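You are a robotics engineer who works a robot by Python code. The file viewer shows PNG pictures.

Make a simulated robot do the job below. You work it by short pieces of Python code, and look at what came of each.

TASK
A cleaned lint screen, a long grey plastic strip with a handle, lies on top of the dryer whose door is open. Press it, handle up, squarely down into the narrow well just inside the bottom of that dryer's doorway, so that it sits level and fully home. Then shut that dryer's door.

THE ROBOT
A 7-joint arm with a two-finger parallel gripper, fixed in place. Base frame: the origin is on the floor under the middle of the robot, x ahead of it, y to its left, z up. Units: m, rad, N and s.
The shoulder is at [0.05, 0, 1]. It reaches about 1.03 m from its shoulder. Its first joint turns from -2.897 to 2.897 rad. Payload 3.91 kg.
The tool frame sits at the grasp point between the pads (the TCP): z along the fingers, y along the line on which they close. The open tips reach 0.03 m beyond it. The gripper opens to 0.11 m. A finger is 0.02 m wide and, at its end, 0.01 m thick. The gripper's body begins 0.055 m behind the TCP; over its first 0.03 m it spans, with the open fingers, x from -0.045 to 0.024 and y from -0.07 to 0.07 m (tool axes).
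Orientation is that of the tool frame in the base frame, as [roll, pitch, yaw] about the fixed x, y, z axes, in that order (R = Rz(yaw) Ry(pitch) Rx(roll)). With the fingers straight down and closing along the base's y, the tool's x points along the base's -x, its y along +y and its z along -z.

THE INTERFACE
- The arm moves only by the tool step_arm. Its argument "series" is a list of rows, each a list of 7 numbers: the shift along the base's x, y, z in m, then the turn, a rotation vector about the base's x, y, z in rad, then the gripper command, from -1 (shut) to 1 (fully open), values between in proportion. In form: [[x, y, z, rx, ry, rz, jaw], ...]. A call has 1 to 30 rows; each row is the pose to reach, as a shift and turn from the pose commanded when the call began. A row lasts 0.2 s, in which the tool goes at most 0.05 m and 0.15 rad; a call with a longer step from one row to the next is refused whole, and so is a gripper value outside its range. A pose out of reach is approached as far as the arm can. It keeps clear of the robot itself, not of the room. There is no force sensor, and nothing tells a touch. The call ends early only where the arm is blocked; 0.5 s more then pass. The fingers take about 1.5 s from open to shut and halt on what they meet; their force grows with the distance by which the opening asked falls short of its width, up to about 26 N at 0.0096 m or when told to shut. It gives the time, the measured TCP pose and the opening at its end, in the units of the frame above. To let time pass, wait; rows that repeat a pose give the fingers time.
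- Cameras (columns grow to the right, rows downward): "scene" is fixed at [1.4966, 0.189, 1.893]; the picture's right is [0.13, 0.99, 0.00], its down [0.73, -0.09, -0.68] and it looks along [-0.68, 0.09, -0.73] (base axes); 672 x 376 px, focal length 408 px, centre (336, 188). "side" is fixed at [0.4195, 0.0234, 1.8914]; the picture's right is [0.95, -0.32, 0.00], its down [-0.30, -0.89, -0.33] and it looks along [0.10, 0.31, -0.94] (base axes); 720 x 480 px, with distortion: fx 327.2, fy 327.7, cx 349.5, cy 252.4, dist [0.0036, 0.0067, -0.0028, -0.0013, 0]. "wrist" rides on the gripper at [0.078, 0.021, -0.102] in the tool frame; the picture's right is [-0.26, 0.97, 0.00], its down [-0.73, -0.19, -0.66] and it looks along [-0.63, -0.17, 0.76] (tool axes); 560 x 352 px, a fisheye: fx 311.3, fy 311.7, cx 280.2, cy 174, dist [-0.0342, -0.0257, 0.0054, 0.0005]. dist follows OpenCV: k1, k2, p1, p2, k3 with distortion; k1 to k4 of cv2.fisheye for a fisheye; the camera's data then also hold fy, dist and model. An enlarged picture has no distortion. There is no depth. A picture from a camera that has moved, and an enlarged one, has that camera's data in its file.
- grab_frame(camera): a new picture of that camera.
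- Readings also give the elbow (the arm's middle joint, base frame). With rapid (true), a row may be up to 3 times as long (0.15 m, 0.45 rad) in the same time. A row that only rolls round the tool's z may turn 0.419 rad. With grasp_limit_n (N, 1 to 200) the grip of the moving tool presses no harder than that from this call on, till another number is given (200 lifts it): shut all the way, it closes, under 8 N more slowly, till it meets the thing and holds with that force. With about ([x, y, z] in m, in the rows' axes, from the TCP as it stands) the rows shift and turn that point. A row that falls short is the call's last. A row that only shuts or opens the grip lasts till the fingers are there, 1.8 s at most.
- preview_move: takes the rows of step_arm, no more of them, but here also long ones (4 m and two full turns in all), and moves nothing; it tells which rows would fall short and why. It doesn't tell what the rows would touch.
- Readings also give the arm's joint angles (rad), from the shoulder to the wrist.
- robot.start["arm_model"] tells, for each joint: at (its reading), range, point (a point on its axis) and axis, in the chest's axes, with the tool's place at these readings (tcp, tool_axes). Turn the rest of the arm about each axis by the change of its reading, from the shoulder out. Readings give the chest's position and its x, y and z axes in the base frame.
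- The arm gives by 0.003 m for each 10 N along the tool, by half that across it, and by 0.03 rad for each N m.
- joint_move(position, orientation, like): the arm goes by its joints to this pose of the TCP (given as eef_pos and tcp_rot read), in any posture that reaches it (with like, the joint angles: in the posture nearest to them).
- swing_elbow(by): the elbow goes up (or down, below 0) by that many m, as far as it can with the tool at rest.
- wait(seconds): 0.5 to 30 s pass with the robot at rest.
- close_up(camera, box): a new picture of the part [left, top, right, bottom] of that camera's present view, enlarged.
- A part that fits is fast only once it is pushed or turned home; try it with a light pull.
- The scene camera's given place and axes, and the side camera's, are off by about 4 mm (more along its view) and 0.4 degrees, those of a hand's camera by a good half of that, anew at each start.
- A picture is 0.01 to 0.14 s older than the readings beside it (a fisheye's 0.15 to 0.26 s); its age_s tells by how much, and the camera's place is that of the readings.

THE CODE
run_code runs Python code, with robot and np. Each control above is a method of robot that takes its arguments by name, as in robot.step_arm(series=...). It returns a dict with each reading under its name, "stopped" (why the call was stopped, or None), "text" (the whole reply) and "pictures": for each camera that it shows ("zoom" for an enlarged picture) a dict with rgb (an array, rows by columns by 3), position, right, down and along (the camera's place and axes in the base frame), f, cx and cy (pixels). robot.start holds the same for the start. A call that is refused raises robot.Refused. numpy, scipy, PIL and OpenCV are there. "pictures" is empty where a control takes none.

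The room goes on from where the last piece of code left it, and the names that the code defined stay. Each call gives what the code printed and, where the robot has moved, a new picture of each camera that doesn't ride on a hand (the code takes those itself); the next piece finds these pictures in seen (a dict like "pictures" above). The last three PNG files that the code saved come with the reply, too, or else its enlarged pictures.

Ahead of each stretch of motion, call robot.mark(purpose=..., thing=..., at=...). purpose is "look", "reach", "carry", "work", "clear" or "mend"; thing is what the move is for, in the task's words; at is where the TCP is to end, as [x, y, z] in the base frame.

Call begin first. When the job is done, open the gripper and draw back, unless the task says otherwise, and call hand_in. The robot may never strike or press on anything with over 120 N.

Request:
begin()

```text
The code runs in /workdir/runs/start0.
clock: 0.0
eef_pos: [0.2498, 0.3337, 1.1499]
tcp_rot: [3.14, 0.001, -3.141]
gripper_width: 0.1102
joint angles: [-1.004, -0.112, 0.026, 1.948, 0.003, 1.306, 1.03]
elbow: [0.0462, -0.0075, 1.423]
chest position: [-0.0002, 0.0002, 1.0001]
chest axes: [[1.0, 0.0, 0.0], [0.0, 1.0, -0.0001], [0.0, 0.0001, 1.0]]
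at 0 s; pictures: scene, side
```

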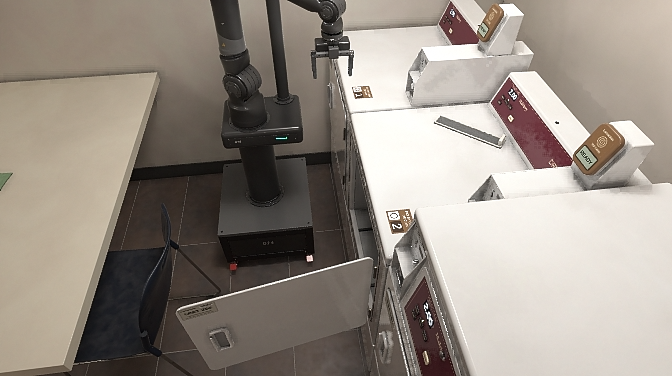

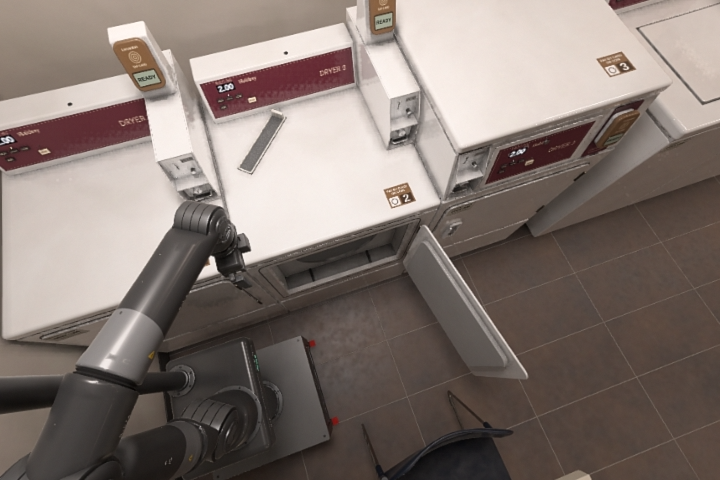

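```python
import numpy as np, cv2
from PIL import Image
print(robot.start.keys())
print(robot.start['arm_model'])
for k,v in robot.start['pictures'].items():
    print(k,{a:b for a,b in v.items() if a!='rgb'})
def save(p,name,scale=1):
    im=Image.fromarray(p['rgb'] if isinstance(p,dict) else p)
    if scale!=1: im=im.resize((int(im.width*scale),int(im.height*scale)),Image.LANCZOS)
    im.save(name)
z1=robot.close_up(camera='side',box=[220,95,310,185])['pictures']['zoom']
z2=robot.close_up(camera='scene',box=[420,95,520,165])['pictures']['zoom']
z3=robot.close_up(camera='side',box=[250,200,430,320])['pictures']['zoom']
for z in (z1,z2,z3): print(z['rgb'].shape,{a:b for a,b in z.items() if a!='rgb'})
save(z1,'z1.png');save(z2,'z2.png');save(z3,'z3.png')
```

```text
dict_keys(['stopped', 'text', 'clock', 'eef_pos', 'tcp_rot', 'gripper_width', 'joint angles', 'elbow', 'chest position', 'chest axes', 'pictures', 'arm_model'])
{'at': [-1.00322, -0.11205, 0.0267, 1.94866, 0.00297, 1.30498, 1.02905], 'range': [[-2.86234, 2.86234], [-1.46608, 2.05949], [-2.56563, 2.56563], [0.03491, 2.56563], [-2.86234, 2.86234], [-2.00713, 2.00713], [-3.00197, 3.00197]], 'point': [[0.05, 0.0, -0.1798], [0.05, -0.0001, 0.0002], [0.0424, -0.0119, 0.1254], [0.045, -0.006, 0.422], [0.1139, 0.1088, 0.4266], [0.2493, 0.3337, 0.3552], [0.2493, 0.3337, 0.2852]], 'axis': [[0.0, 0.0001, -1.0], [-0.8432, 0.5375, 0.0], [-0.0602, -0.0944, 0.9937], [-0.8572, 0.515, -0.003], [0.4976, 0.8267, -0.2626], [-0.8568, 0.5157, 0.0], [0.0001, 0.0001, -1.0]], 'slides': [False, False, False, False, False, False, False], 'tcp': [0.2493, 0.3337, 0.1502], 'tool_axes': [[-1.0, -0.0001, -0.0001], [-0.0001, 1.0, 0.0001], [0.0001, 0.0001, -1.0]]}
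scene {'position': array([1.4966, 0.189 , 1.893 ]), 'right': array([0.1257, 0.9921, 0.    ]), 'down': array([ 0.7266, -0.0921, -0.6809]), 'along': array([-0.6755,  0.0856, -0.7324]), 'f': 408.0, 'cx': 336.0, 'cy': 188.0, 'age_s': 0.098}
wrist {'position': array([0.1722, 0.3559, 1.2521]), 'right': array([2.576e-01, 9.662e-01, 9.000e-04]), 'down': array([ 0.7297, -0.1952,  0.6553]), 'along': array([ 0.6334, -0.1682, -0.7554]), 'f': 311.3, 'cx': 280.2, 'cy': 174.0, 'fy': 311.7, 'dist': array([-0.0342, -0.0257,  0.0054,  0.0005]), 'model': 'fisheye', 'age_s': 0.191}
side {'position': array([0.4195, 0.0234, 1.8914]), 'right': array([ 0.9477, -0.319 ,  0.    ]), 'down': array([-0.3013, -0.8949, -0.3292]), 'along': array([ 0.105 ,  0.312 , -0.9442]), 'f': 327.2, 'cx': 349.5, 'cy': 252.4, 'fy': 327.7, 'dist': array([ 0.0036,  0.0067, -0.0028, -0.0013,  0.    ]), 'model': 'radial', 'age_s': 0.1}
(482, 720, 3) {'position': array([0.4195, 0.0234, 1.8914]), 'right': array([ 0.9477, -0.319 ,  0.    ]), 'down': array([-0.3013, -0.8949, -0.3292]), 'along': array([ 0.105 ,  0.312 , -0.9442]), 'f': 1765.2, 'cx': 813.6, 'cy': 843.1, 'age_s': 0.1}
(376, 672, 3) {'position': array([1.4966, 0.189 , 1.893 ]), 'right': array([0.1257, 0.9921, 0.    ]), 'down': array([ 0.7266, -0.0921, -0.6809]), 'along': array([-0.6755,  0.0856, -0.7324]), 'f': 2191.8, 'cx': -383.8, 'cy': 499.5, 'age_s': 0.098}
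(482, 720, 3) {'position': array([0.4195, 0.0234, 1.8914]), 'right': array([ 0.9477, -0.319 ,  0.    ]), 'down': array([-0.3013, -0.8949, -0.3292]), 'along': array([ 0.105 ,  0.312 , -0.9442]), 'f': 1308.2, 'cx': 397.4, 'cy': 210.2, 'age_s': 0.1}
at 0 s; pictures: z1.png, z2.png, z3.png
```

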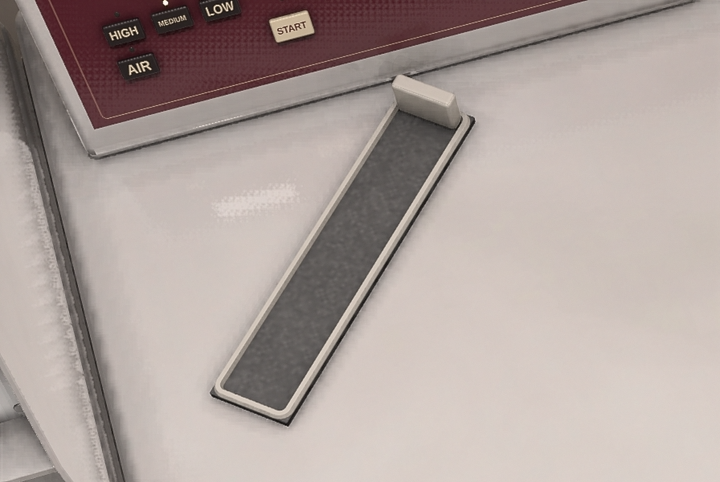

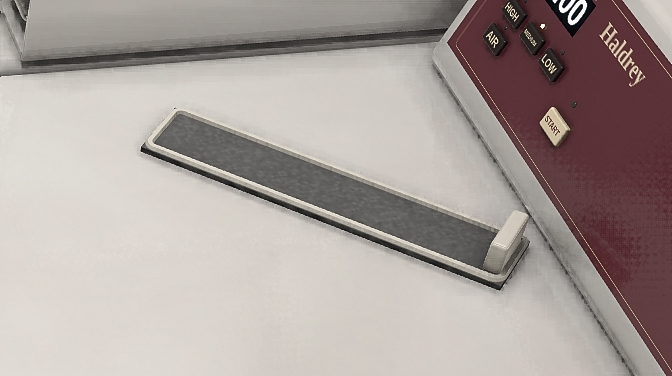

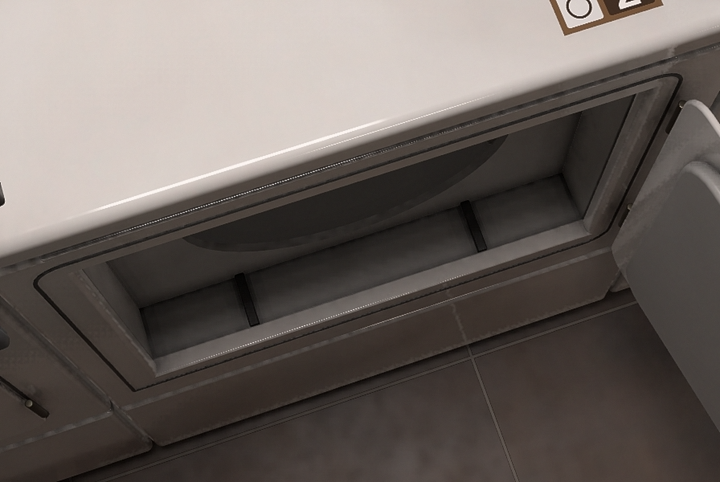

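```python
def gam(p,g=0.55):
    a=p['rgb'] if isinstance(p,dict) else p
    return (255*(a/255.)**g).astype(np.uint8)
w0=robot.grab_frame(camera='wrist')['pictures']['wrist']
save(w0,'w0.png',2)
z4=robot.close_up(camera='scene',box=[320,150,420,300])['pictures']['zoom']
save(gam(z4),'z4.png',1.5)
z5=robot.close_up(camera='side',box=[285,225,405,305])['pictures']['zoom']
save(gam(z5),'z5.png',1.5)
```

```text
at 0 s; pictures: w0.png, z4.png, z5.png
```

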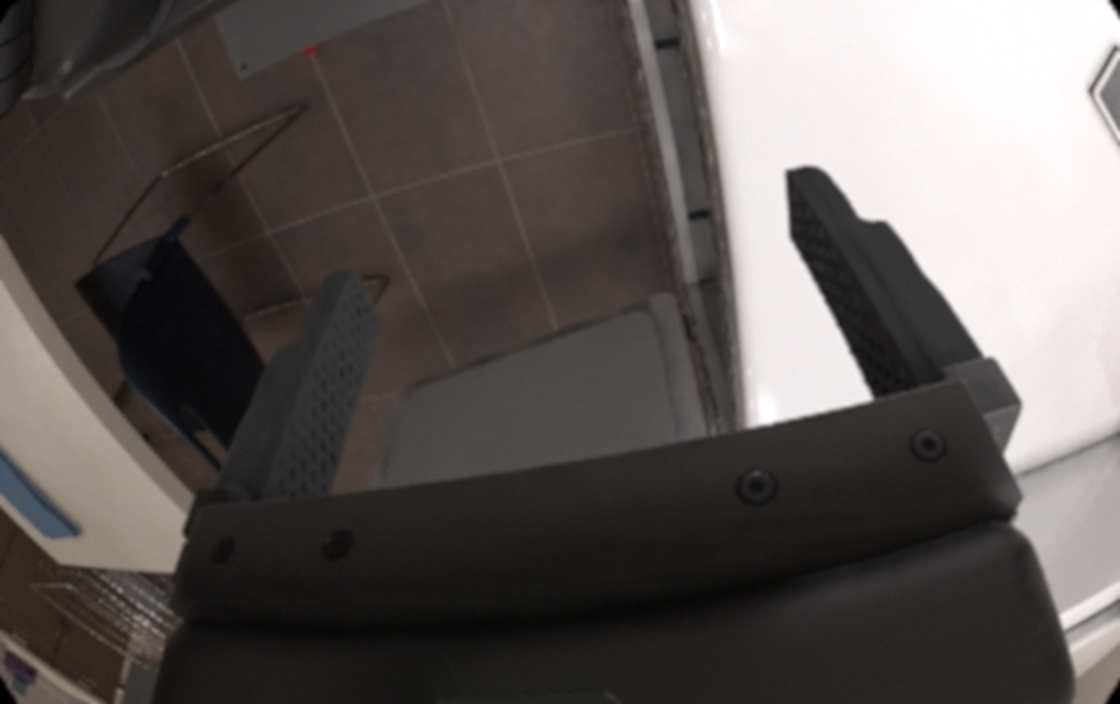

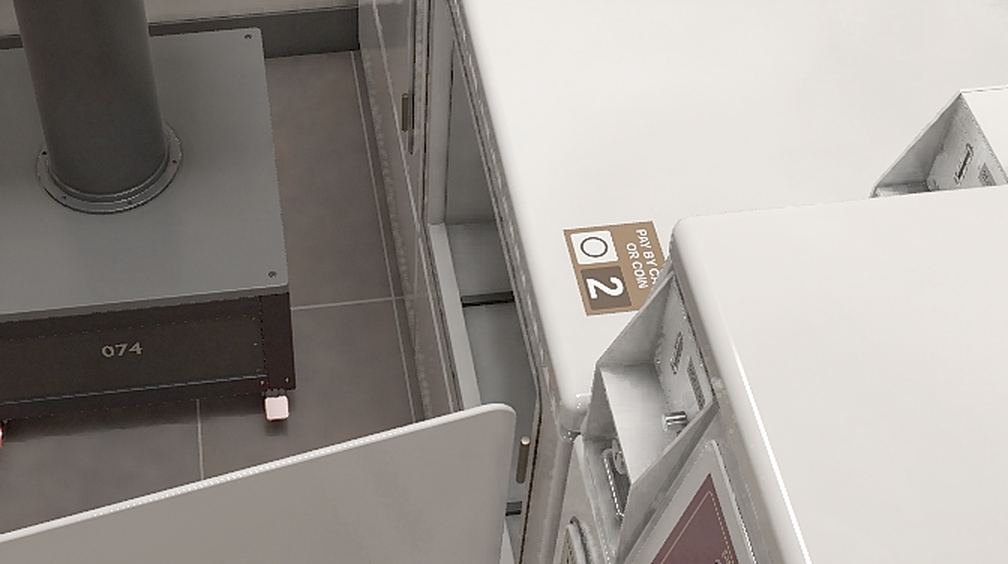

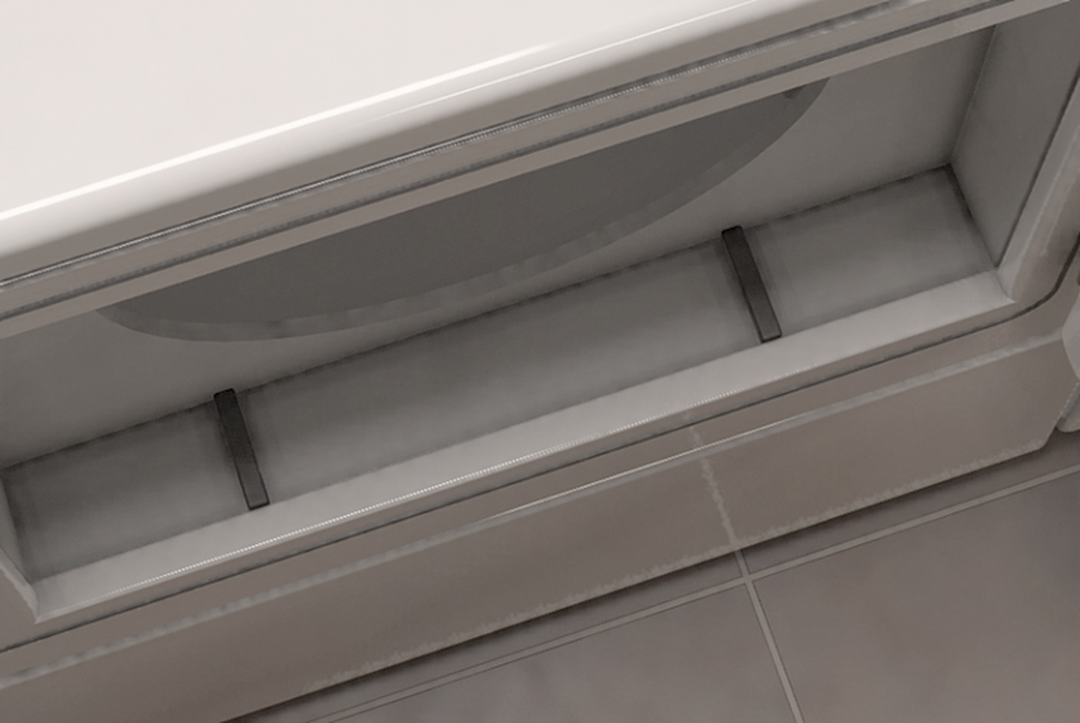

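```python
def ray(p,u,v):
    f=p['f'];fy=p.get('fy',f)
    if 'dist' in p and p.get('model')=='fisheye':
        K=np.array([[f,0,p['cx']],[0,fy,p['cy']],[0,0,1.]])
        x,y=cv2.fisheye.undistortPoints(np.array([[[u,v]]],float),K,np.array(p['dist'],float))[0,0]
    elif 'dist' in p:
        K=np.array([[f,0,p['cx']],[0,fy,p['cy']],[0,0,1.]])
        x,y=cv2.undistortPoints(np.array([[[u,v]]],float),K,np.array(p['dist'],float))[0,0]
    else:
        x=(u-p['cx'])/f;y=(v-p['cy'])/fy
    d=x*np.array(p['right'])+y*np.array(p['down'])+np.array(p['along'])
    return np.array(p['position']),d/np.linalg.norm(d)
def proj(p,X):
    X=np.atleast_2d(np.array(X,float))-p['position']
    c=np.stack([X@p['right'],X@p['down'],X@p['along']],1)
    f=p['f'];fy=p.get('fy',f)
    K=np.array([[f,0,p['cx']],[0,fy,p['cy']],[0,0,1.]])
    if p.get('model')=='fisheye':
        return cv2.fisheye.projectPoints(c[None],np.zeros(3),np.zeros(3),K,np.array(p['dist'],float))[0][0]
    if 'dist' in p:
        return cv2.projectPoints(c,np.zeros(3),np.zeros(3),K,np.array(p['dist'],float))[0][:,0]
    return np.stack([c[:,0]/c[:,2]*f+p['cx'],c[:,1]/c[:,2]*fy+p['cy']],1)
def tri(*rays):
    A=np.zeros((3,3));b=np.zeros(3)
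    for o,d in rays:
        M=np.eye(3)-np.outer(d,d);A+=M;b+=M@o
    X=np.linalg.solve(A,b)
    return X,[round(float(np.linalg.norm((np.eye(3)-np.outer(d,d))@(X-o))),4) for o,d in rays]
def onp(p,u,v,ax,val):
    o,d=ray(p,u,v);t=(val-o[ax])/d[ax];return o+t*d
np.set_printoptions(precision=4,suppress=True)
def crop(p,box,s,name,g=1):
    im=Image.fromarray(gam(p,g)).crop(box);im=im.resize((int(im.width*s),int(im.height*s)),Image.BICUBIC);im.save(name)
pairs={'nearL':((211,394),(174,108)),'nearR':((289,426),(141,150)),'farR':((475,118),(501,290)),'h top R':((455,98),(489,245)),'h top L':((398,76),(520,211))}
for k,(a,b) in pairs.items():
    print(k,tri(ray(z1,*a),ray(z2,*b)))
zs=robot.close_up(camera='side',box=[262,100,294,130])['pictures']['zoom']
zc=robot.close_up(camera='scene',box=[485,125,515,152])['pictures']['zoom']
save(zs,'zs.png',1.5);save(zc,'zc.png',1.5)
print(zs['f'],zc['f'])
```

```text
nearL (array([0.2589, 0.7572, 0.9162]), [0.001, 0.001])
nearR (array([0.3006, 0.7203, 0.9135]), [0.0008, 0.0008])
farR (array([0.4764, 0.9172, 0.9134]), [0.0014, 0.0014])
h top R (array([0.4663, 0.9042, 0.947 ]), [0.003, 0.003])
h top L (array([0.4348, 0.938 , 0.9452]), [0.0014, 0.0014])
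5022.6 5682.4
at 0 s; pictures: zs.png, zc.png
```

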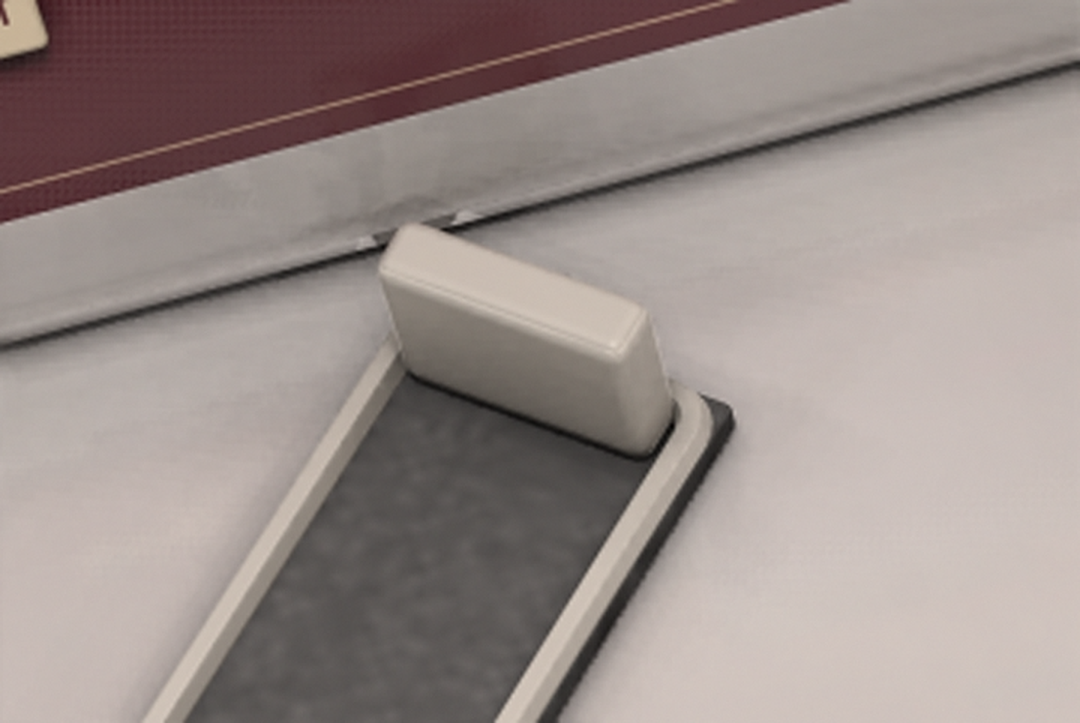

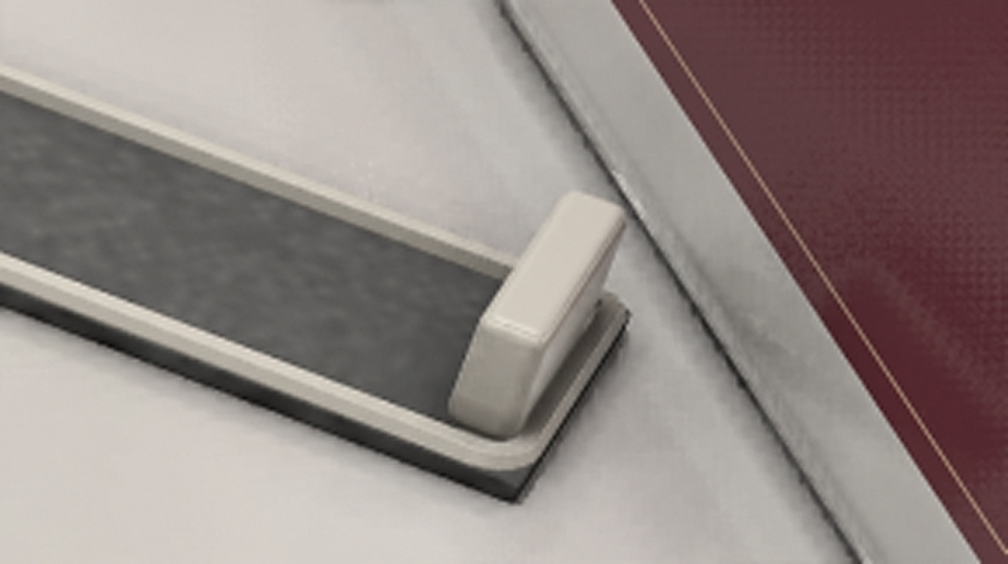

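```python
def r15(p,u,v,s=1.5): return ray(p,(u+.5)/s-.5,(v+.5)/s-.5)
H={}
for k,(a,b) in {'A':((410,222),(628,210)),'B':((647,305),(538,342)),'C':((618,360),(480,325)),'D':((378,268),(575,190)),'baseC':((648,458),(447,413)),'corner':((735,412),(517,492))}.items():
    H[k]=tri(r15(zs,*a),r15(zc,*b));print(k,H[k])
zb1=robot.close_up(camera='side',box=[295,255,335,295])['pictures']['zoom']
zb2=robot.close_up(camera='side',box=[352,238,392,278])['pictures']['zoom']
zb3=robot.close_up(camera='scene',box=[340,200,390,300])['pictures']['zoom']
save(gam(zb1),'zb1.png',1.5);save(gam(zb2),'zb2.png',1.5);save(gam(zb3),'zb3.png',2)
```

```text
A (array([0.4359, 0.9443, 0.9412]), [0.0004, 0.0004])
B (array([0.4671, 0.9155, 0.9415]), [0.0011, 0.0011])
C (array([0.4602, 0.9083, 0.9399]), [0.0009, 0.0009])
D (array([0.4289, 0.9378, 0.9406]), [0.0004, 0.0004])
baseC (array([0.4606, 0.9077, 0.9199]), [0.0002, 0.0002])
corner (array([0.4763, 0.9157, 0.9151]), [0.0007, 0.0007])
at 0 s; pictures: zb1.png, zb2.png, zb3.png
```

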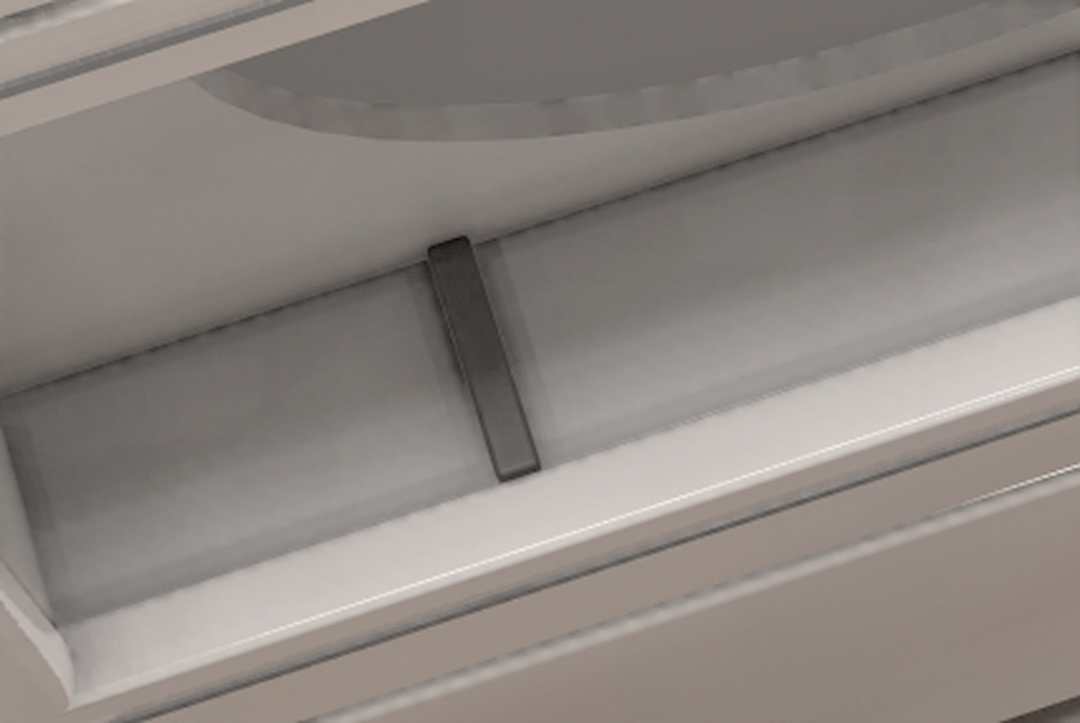

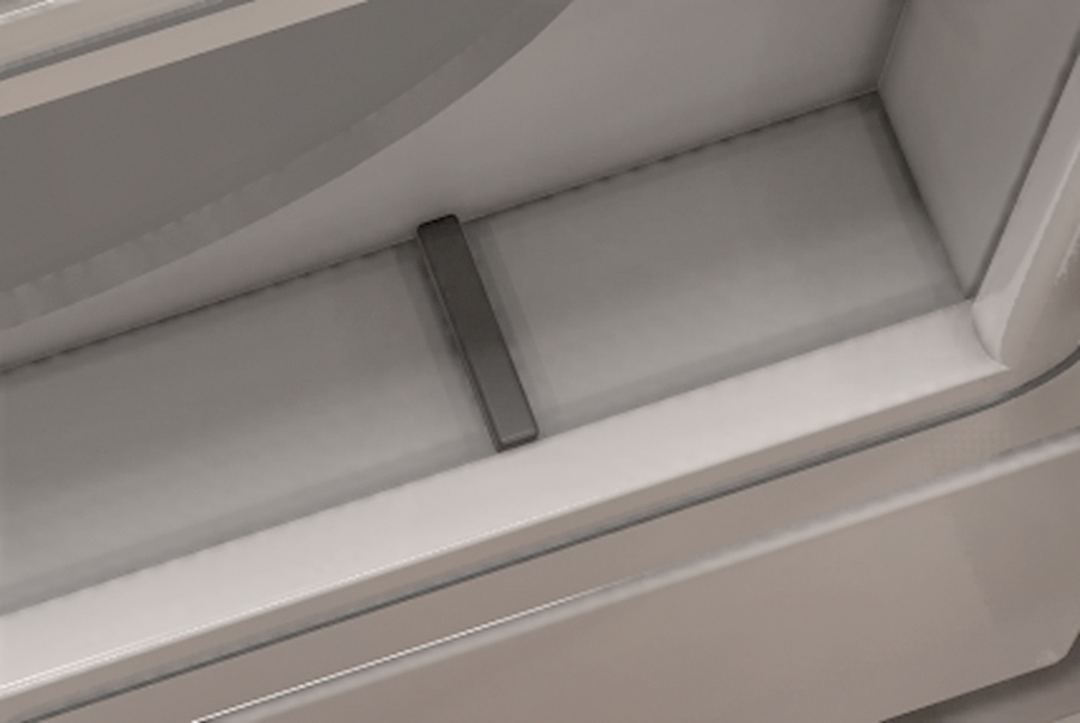

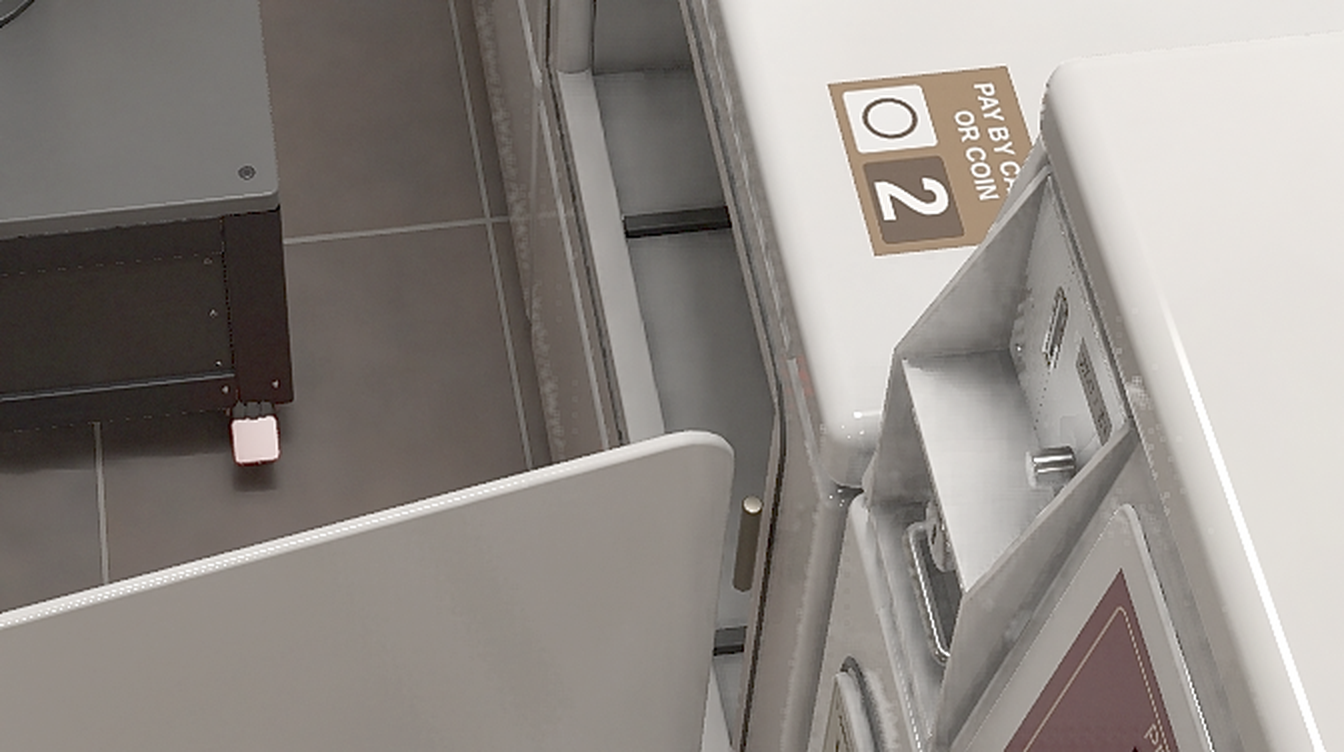

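```python
print('bar1 front L',tri(r15(zb1,499,478),r15(zb3,623,214,2)))
print('bar1 front R',tri(r15(zb1,541,466),r15(zb3,626,227,2)))
print('sill inner L',tri(r15(zb1,60,628),r15(zb3,594,72,2)))
print('sill outer L',tri(r15(zb1,72,708),r15(zb3,553,72,2)))
zb4=robot.close_up(camera='scene',box=[350,215,380,250])['pictures']['zoom']
zb5=robot.close_up(camera='scene',box=[355,255,395,325])['pictures']['zoom']
zb6=robot.close_up(camera='side',box=[390,210,450,290])['pictures']['zoom']
save(gam(zb4),'zb1.png',2);save(gam(zb5),'zb2.png',2);save(gam(zb6),'zb3.png',1.5)
```

```text
bar1 front L (array([0.3762, 0.436 , 0.3918]), [0.0012, 0.0012])
bar1 front R (array([0.3875, 0.4355, 0.3933]), [0.0008, 0.0008])
sill inner L (array([0.2568, 0.4365, 0.3849]), [0.0005, 0.0005])
sill outer L (array([0.2549, 0.4123, 0.3876]), [0.0027, 0.0027])
at 0 s; pictures: zb1.png, zb2.png, zb3.png
```

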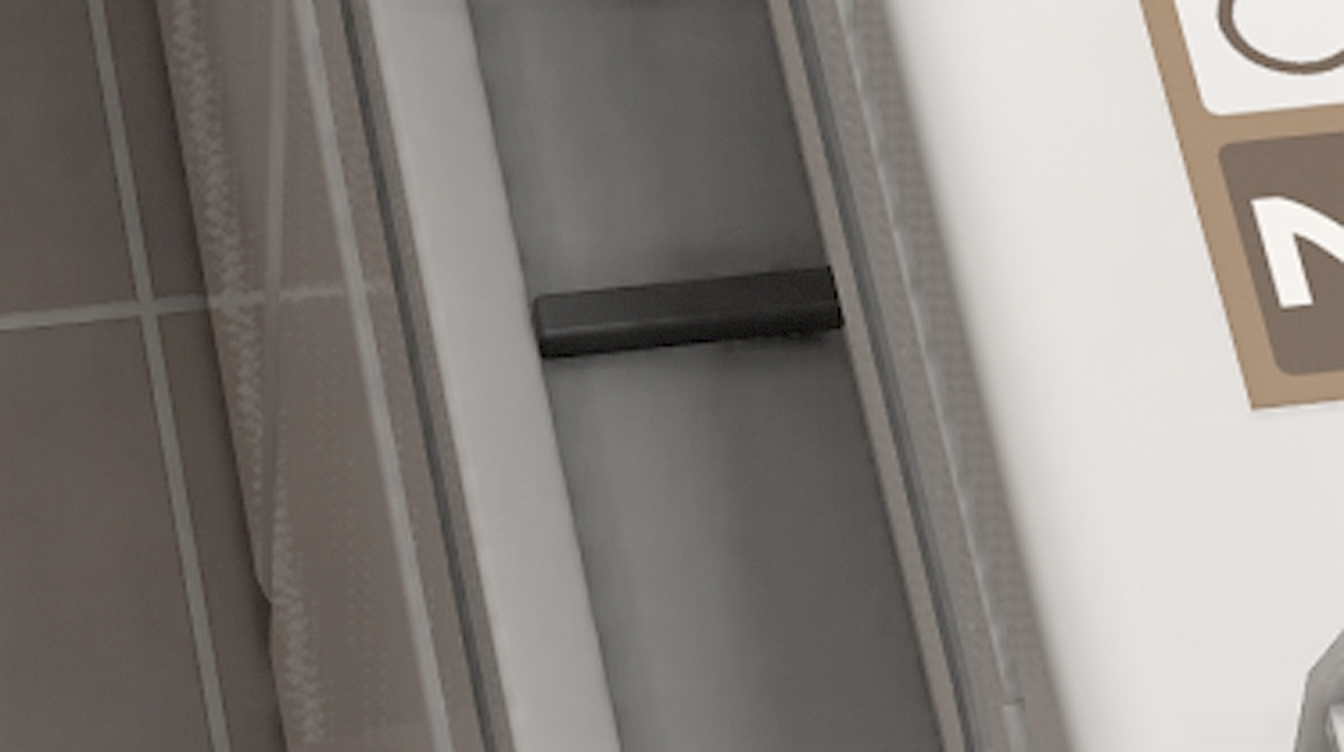

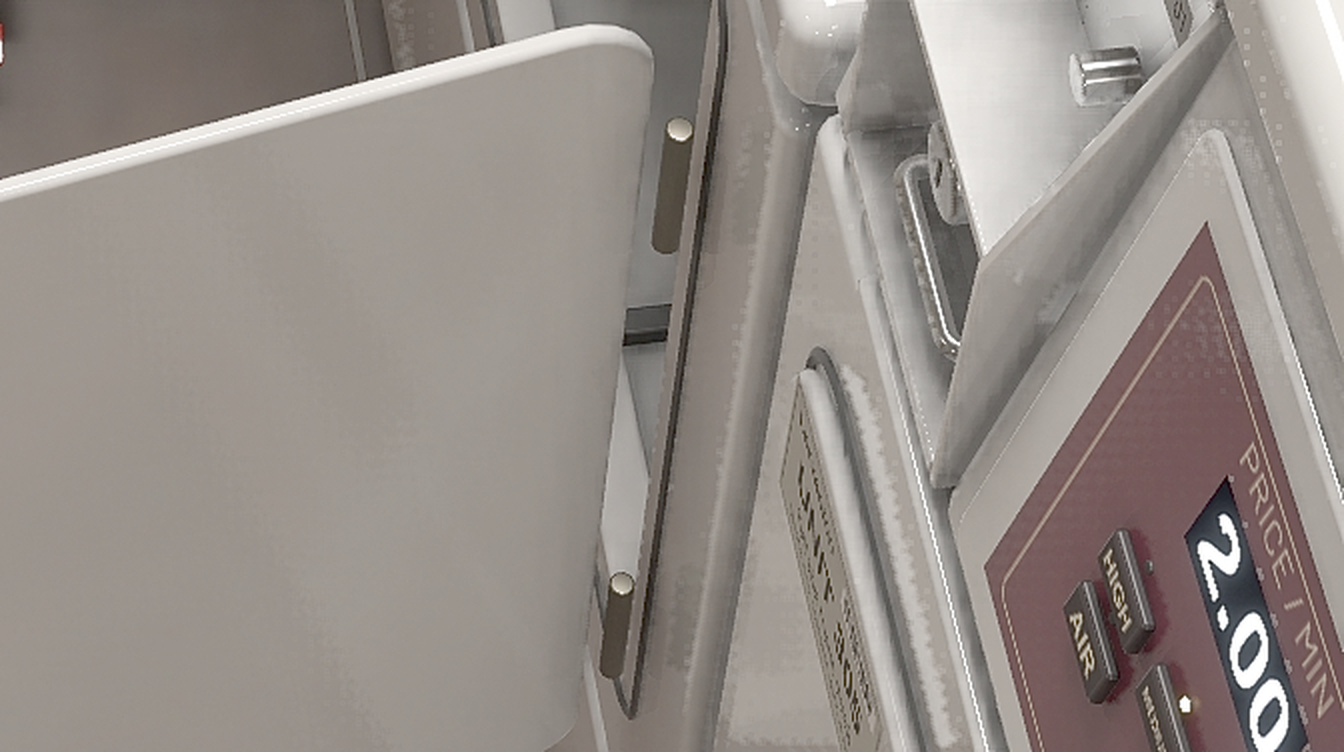

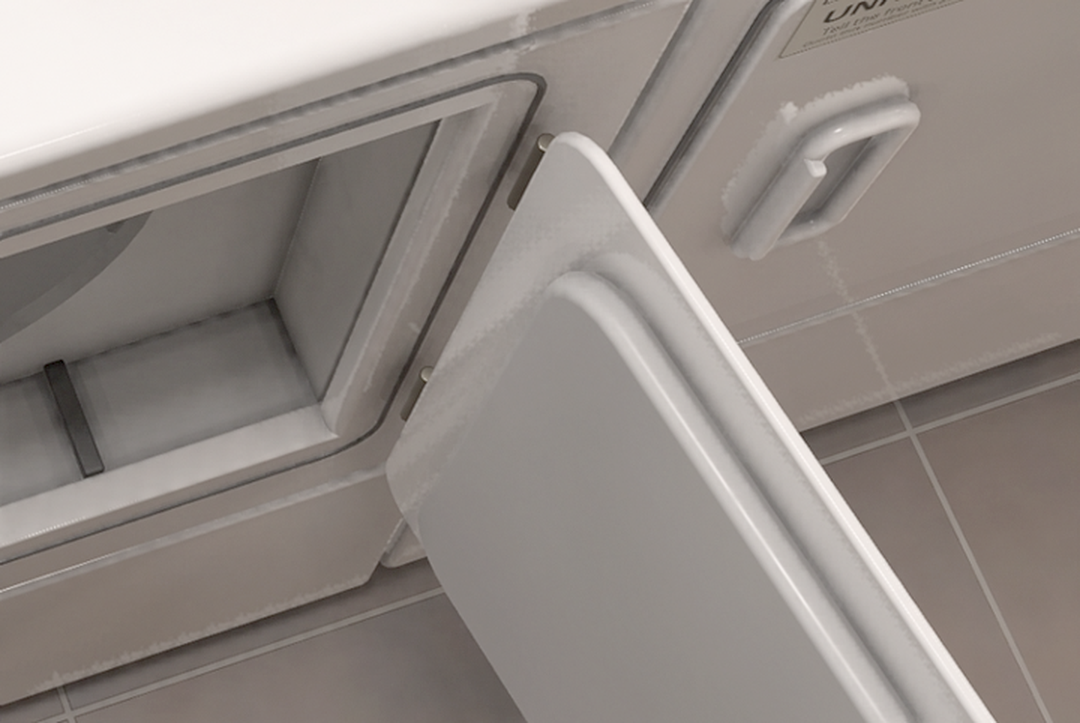

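```python
print('bar1 front L top',tri(r15(zb1,499,476),r15(zb4,534,298,2)))
print('bar1 front R top',tri(r15(zb1,540,465),r15(zb4,538,332,2)))
print('bar2 frontR top',tri(r15(zb2,537,432),r15(zb5,621,332,2)))
print('hinge top',tri(r15(zb6,547,141),r15(zb5,680,129,2)))
print('hinge low',tri(r15(zb6,427,374),r15(zb5,621,584,2)))
for z in (0.392,):
  for n,p,uv in [('b1 FL',zb1,(499,476)),('b1 FR',zb1,(540,465)),('b1 BL',zb1,(428,246)),('b1 BR',zb1,(467,235)),('b2 FL',zb2,(502,441)),('b2 FR',zb2,(537,432)),('b2 BL',zb2,(419,226)),('b2 BR',zb2,(457,214))]:
    o,d=r15(p,*uv);print(n,o+d*(z-o[2])/d[2])
for z in (0.384,):
  for n,p,uv in [('floor BL',zb1,(0,398)),('floor B',zb1,(1079,50)),('floor B',zb2,(0,372)),('floor BR',zb2,(878,91)),('floor FL',zb1,(60,628)),('F',zb1,(1079,297)),('F',zb2,(0,614)),('floor FR',zb2,(972,299)),('outer L',zb1,(72,708)),('outer R',zb2,(1008,367))]:
    o,d=r15(p,*uv);print(n,o+d*(z-o[2])/d[2])
for y in (0.41,0.436):
  for n,p,uv in [('top R inner',zb6,(442,119)),('top R outer',zb6,(497,102)),('gasket top R',zb6,(510,76))]:
    o,d=r15(p,*uv);print(n,o+d*(y-o[1])/d[1])
zd1=robot.close_up(camera='scene',box=[165,245,385,375])['pictures']['zoom']
zd2=robot.close_up(camera='side',box=[390,215,560,400])['pictures']['zoom']
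zd3=robot.close_up(camera='side',box=[235,235,315,315])['pictures']['zoom']
save(gam(zd1),'a.png',2);save(gam(zd2),'b.png',1.5);save(gam(zd3),'c.png',1.5)
```

```text
bar1 front L top (array([0.3763, 0.4371, 0.3884]), [0.0015, 0.0015])
bar1 front R top (array([0.3873, 0.4359, 0.391 ]), [0.0014, 0.0014])
bar2 frontR top (array([0.6731, 0.437 , 0.3908]), [0.002, 0.002])
hinge top (array([0.8255, 0.4019, 0.7844]), [0.0021, 0.0021])
hinge low (array([0.8252, 0.4026, 0.4962]), [0.0023, 0.0023])
b1 FL [0.3762 0.4376 0.392 ]
b1 FR [0.3871 0.437  0.392 ]
b1 BL [0.3761 0.5033 0.392 ]
b1 BR [0.3867 0.503  0.392 ]
b2 FL [0.663  0.4394 0.392 ]
b2 FR [0.6726 0.4388 0.392 ]
b2 BL [0.6623 0.5036 0.392 ]
b2 BR [0.6732 0.5035 0.392 ]
floor BL [0.2577 0.5018 0.384 ]
floor B [0.5566 0.5028 0.384 ]
floor B [0.5432 0.5028 0.384 ]
floor BR [0.7954 0.503  0.384 ]
floor FL [0.2566 0.4373 0.384 ]
F [0.535  0.4375 0.384 ]
F [0.5222 0.4388 0.384 ]
floor FR [0.7979 0.4389 0.384 ]
outer L [0.2541 0.4159 0.384 ]
outer R [0.8    0.4178 0.384 ]
top R inner [0.773  0.41   0.8308]
top R outer [0.7963 0.41   0.8305]
gasket top R [0.7969 0.41   0.854 ]
top R inner [0.7968 0.436  0.7595]
top R outer [0.8217 0.436  0.7591]
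gasket top R [0.8223 0.436  0.7842]
at 0 s; pictures: a.png, b.png, c.png
```

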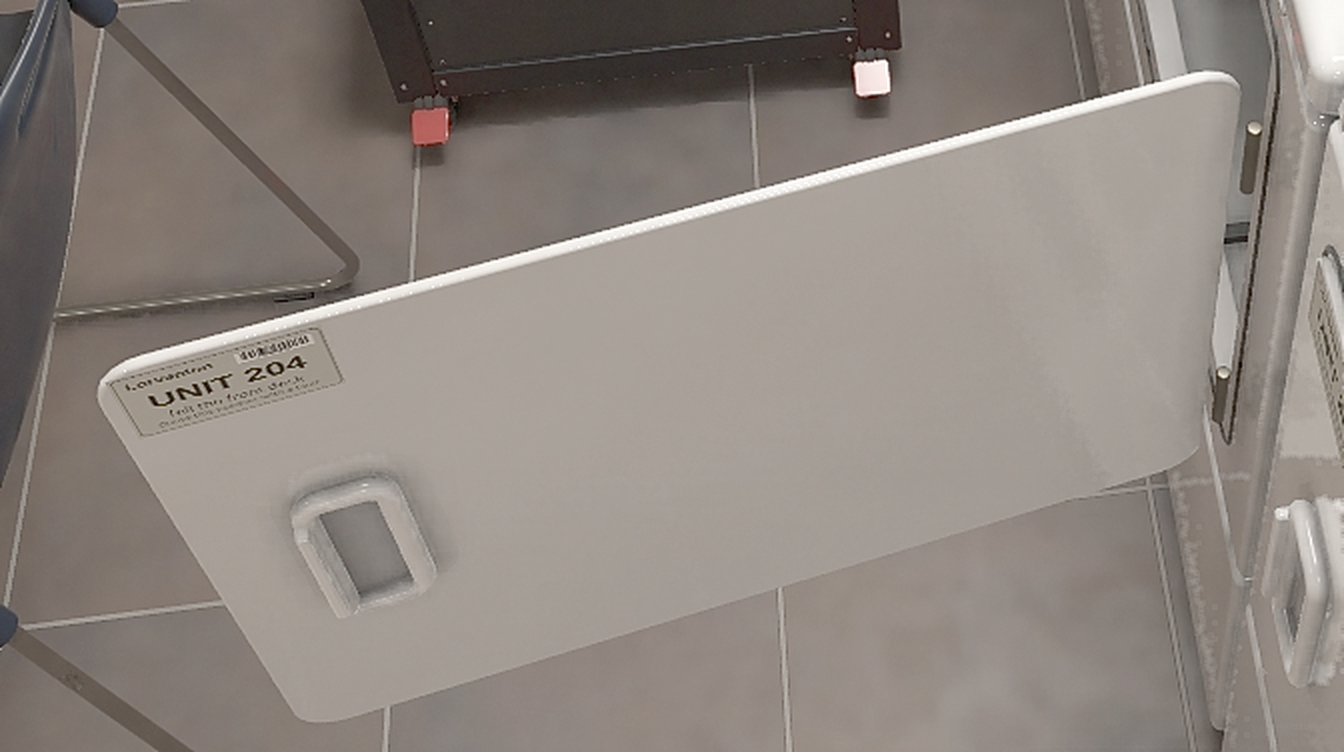

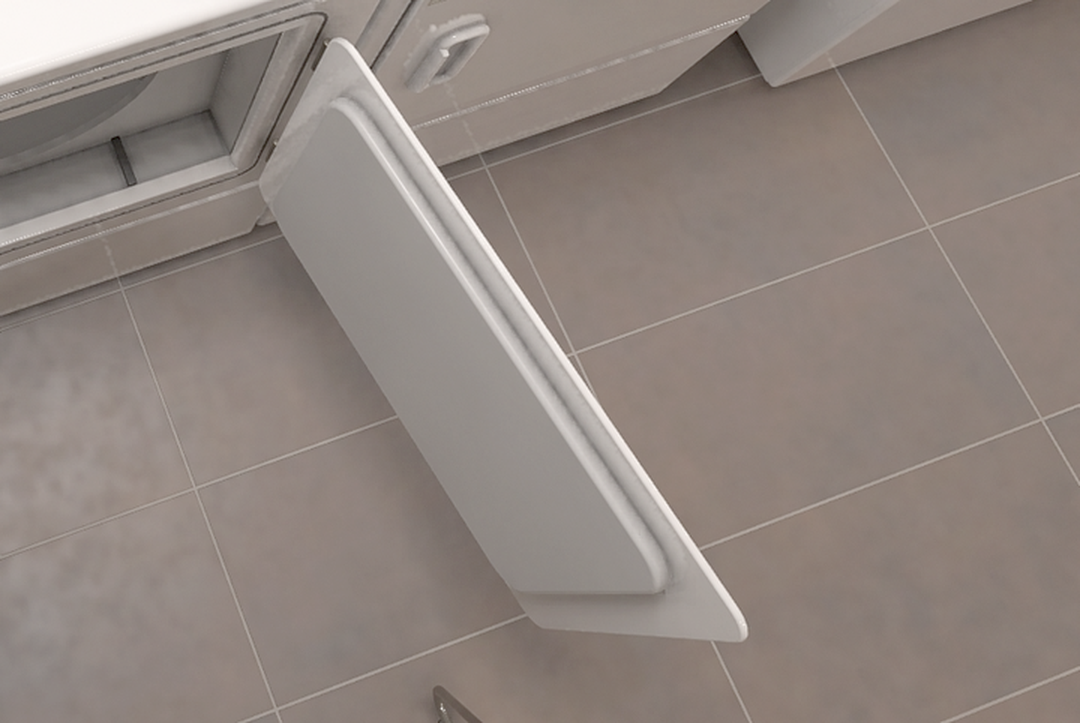

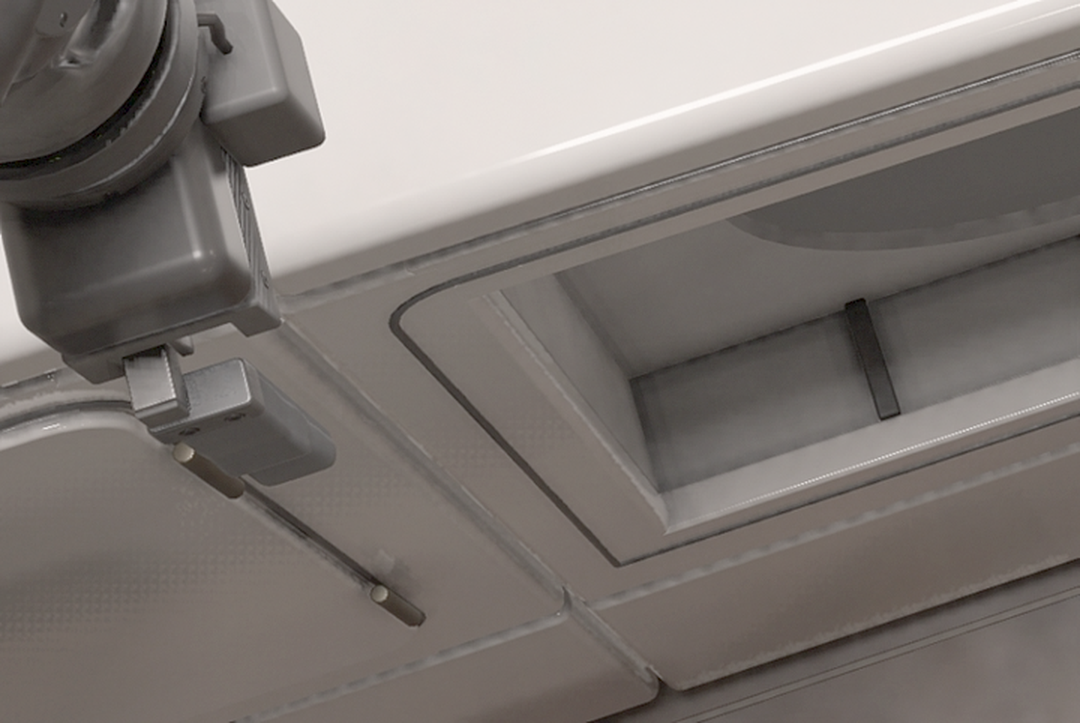

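```python
g1=robot.close_up(camera='scene',box=[295,10,375,85])['pictures']['zoom']
g2=robot.close_up(camera='side',box=[170,190,290,300])['pictures']['zoom']
g3=robot.close_up(camera='wrist',box=[370,60,520,220])['pictures']['zoom']
from PIL import ImageDraw
from scipy.spatial.transform import Rotation as Rot
def overlay(p,pts,name,s=2,g=0.6,lines=()):
    im=Image.fromarray(gam(p,g));im=im.resize((int(im.width*s),int(im.height*s)),Image.BICUBIC);d=ImageDraw.Draw(im)
    if len(pts):
        for u,v in (proj(p,pts)+.5)*s-.5: d.ellipse([u-2,v-2,u+2,v+2],outline=(255,0,0))
    for L in lines:
        L=np.array(L);Q=np.concatenate([np.linspace(a,b,12) for a,b in zip(L[:-1],L[1:])])
        d.line([tuple(x) for x in (proj(p,Q)+.5)*s-.5],fill=(0,255,0),width=1)
    im.save(name)
def TR(r): return np.array(r['eef_pos']),Rot.from_euler('xyz',r['tcp_rot']).as_matrix()
p0,R0=TR(robot.start)
tips=np.array([[sx*0.01,sy*y,z] for sx in(-1,1) for sy in(-1,1) for y in(0.055,0.065) for z in (0.03,)]+[[x,y,-0.055] for x in(-0.045,0.024) for y in(-.07,.07)]+[[0.078,0.021,-0.102]])
for g,n,s in((g1,'a.png',2),(g2,'b.png',1.5),(g3,'c.png',2)): overlay(g,p0+tips@R0.T,n,s)
```

```text
at 0 s; pictures: a.png, b.png, c.png
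```

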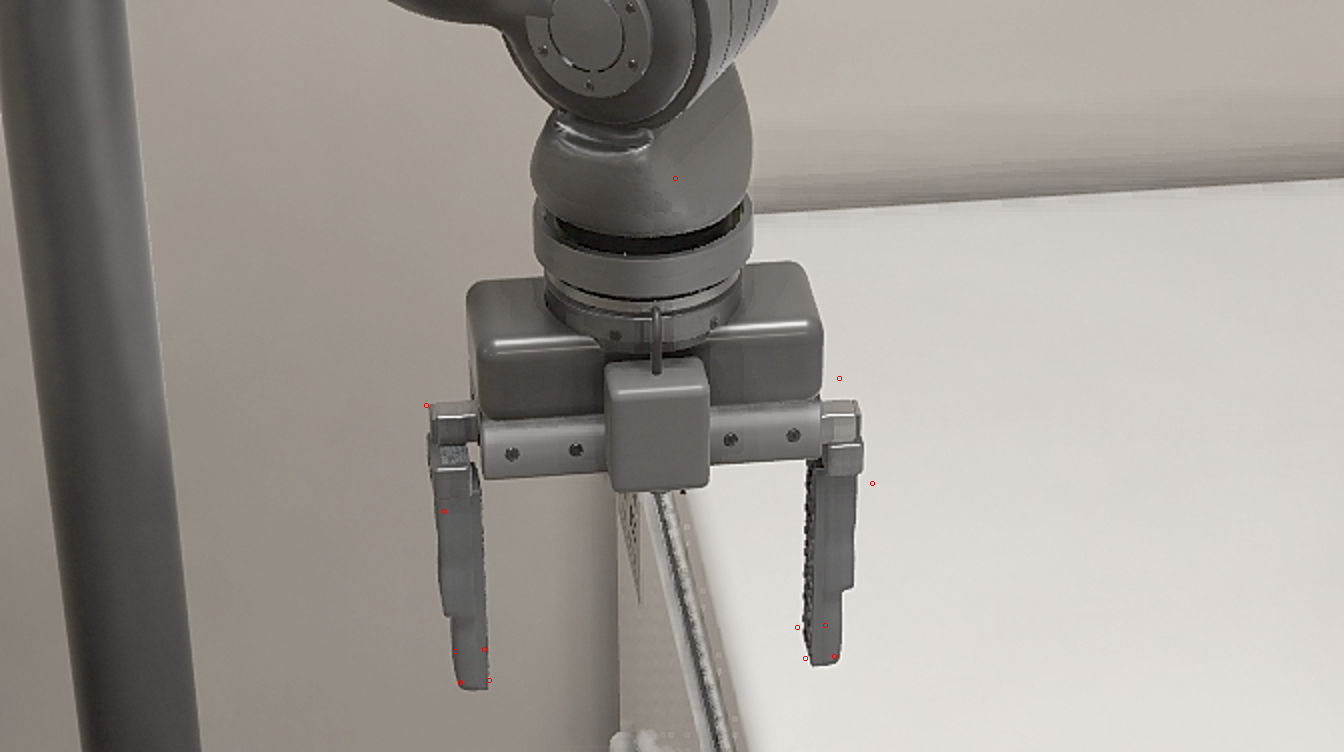

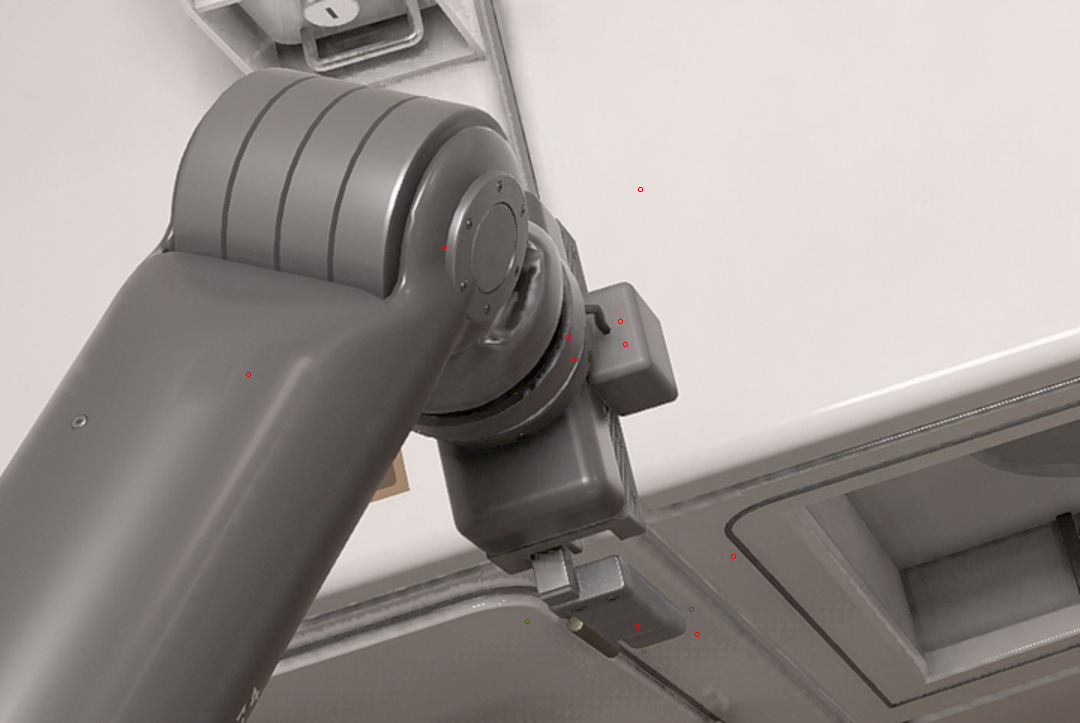

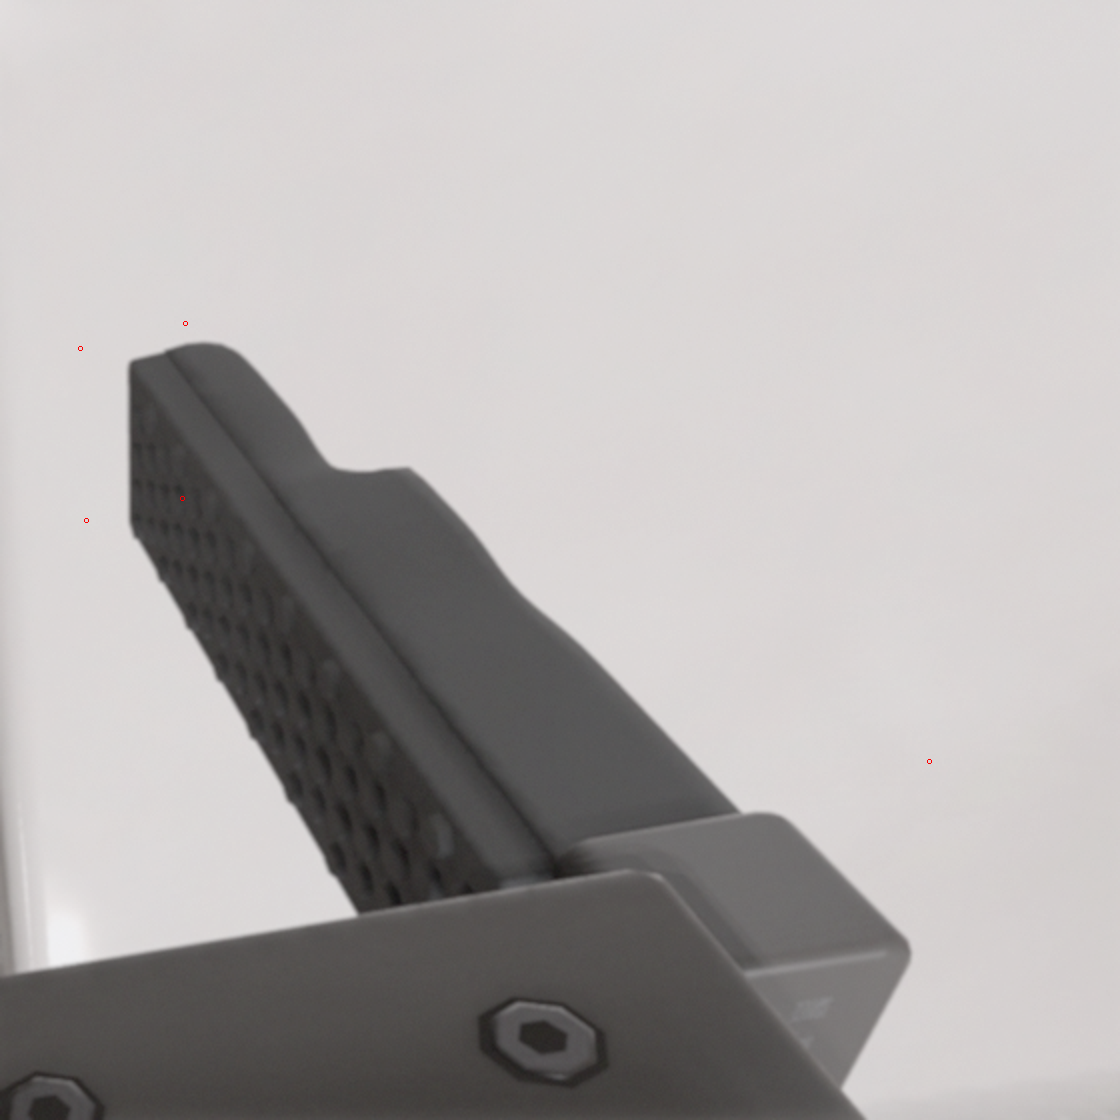

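```python
g4=robot.close_up(camera='wrist',box=[100,110,220,250])['pictures']['zoom']
overlay(g4,p0+tips@R0.T,'c.png',2,0.45)
S=robot.start['pictures']
t1=robot.close_up(camera='side',box=[130,40,460,260])['pictures']['zoom']
t2=robot.close_up(camera='scene',box=[330,30,670,230])['pictures']['zoom']
grid=[[[x,0.41,0.912],[x,1.0,0.912]] for x in np.arange(0.2,0.91,0.1)]+[[[0.2,y,0.912],[0.9,y,0.912]] for y in np.arange(0.4,1.01,0.1)]
overlay(t1,[],'a.png',1.8,1,grid);overlay(t2,[],'b.png',2,1,grid)
AM=robot.start['arm_model'];CH=np.array([0,0,1.0])
def fk(q):
    R=np.eye(3);t=np.zeros(3);P=[]
    for i in range(7):
        a=np.array(AM['axis'][i]);a/=np.linalg.norm(a);p=np.array(AM['point'][i])
        P.append(R@p+t+CH)
        Ri=Rot.from_rotvec(a*(q[i]-AM['at'][i])).as_matrix()
        t=R@(p-Ri@p)+t;R=R@Ri
    return R@np.array(AM['tcp'])+t+CH,R@np.array(AM['tool_axes']).T,np.array(P)
print(fk(robot.start['joint angles']))
```

```text
(array([0.2493, 0.3337, 1.1504]), array([[-1.    ,  0.0008, -0.0002],
       [ 0.0008,  1.    , -0.0002],
       [ 0.0002, -0.0002, -1.    ]]), array([[ 0.05  ,  0.    ,  0.8202],
       [ 0.05  , -0.0001,  1.0002],
       [ 0.0424, -0.0119,  1.1254],
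       [ 0.045 , -0.006 ,  1.422 ],
       [ 0.1139,  0.1088,  1.4267],
       [ 0.2493,  0.3338,  1.3554],
       [ 0.2493,  0.3337,  1.2854]]))
at 0 s; pictures: c.png, a.png, b.png
```

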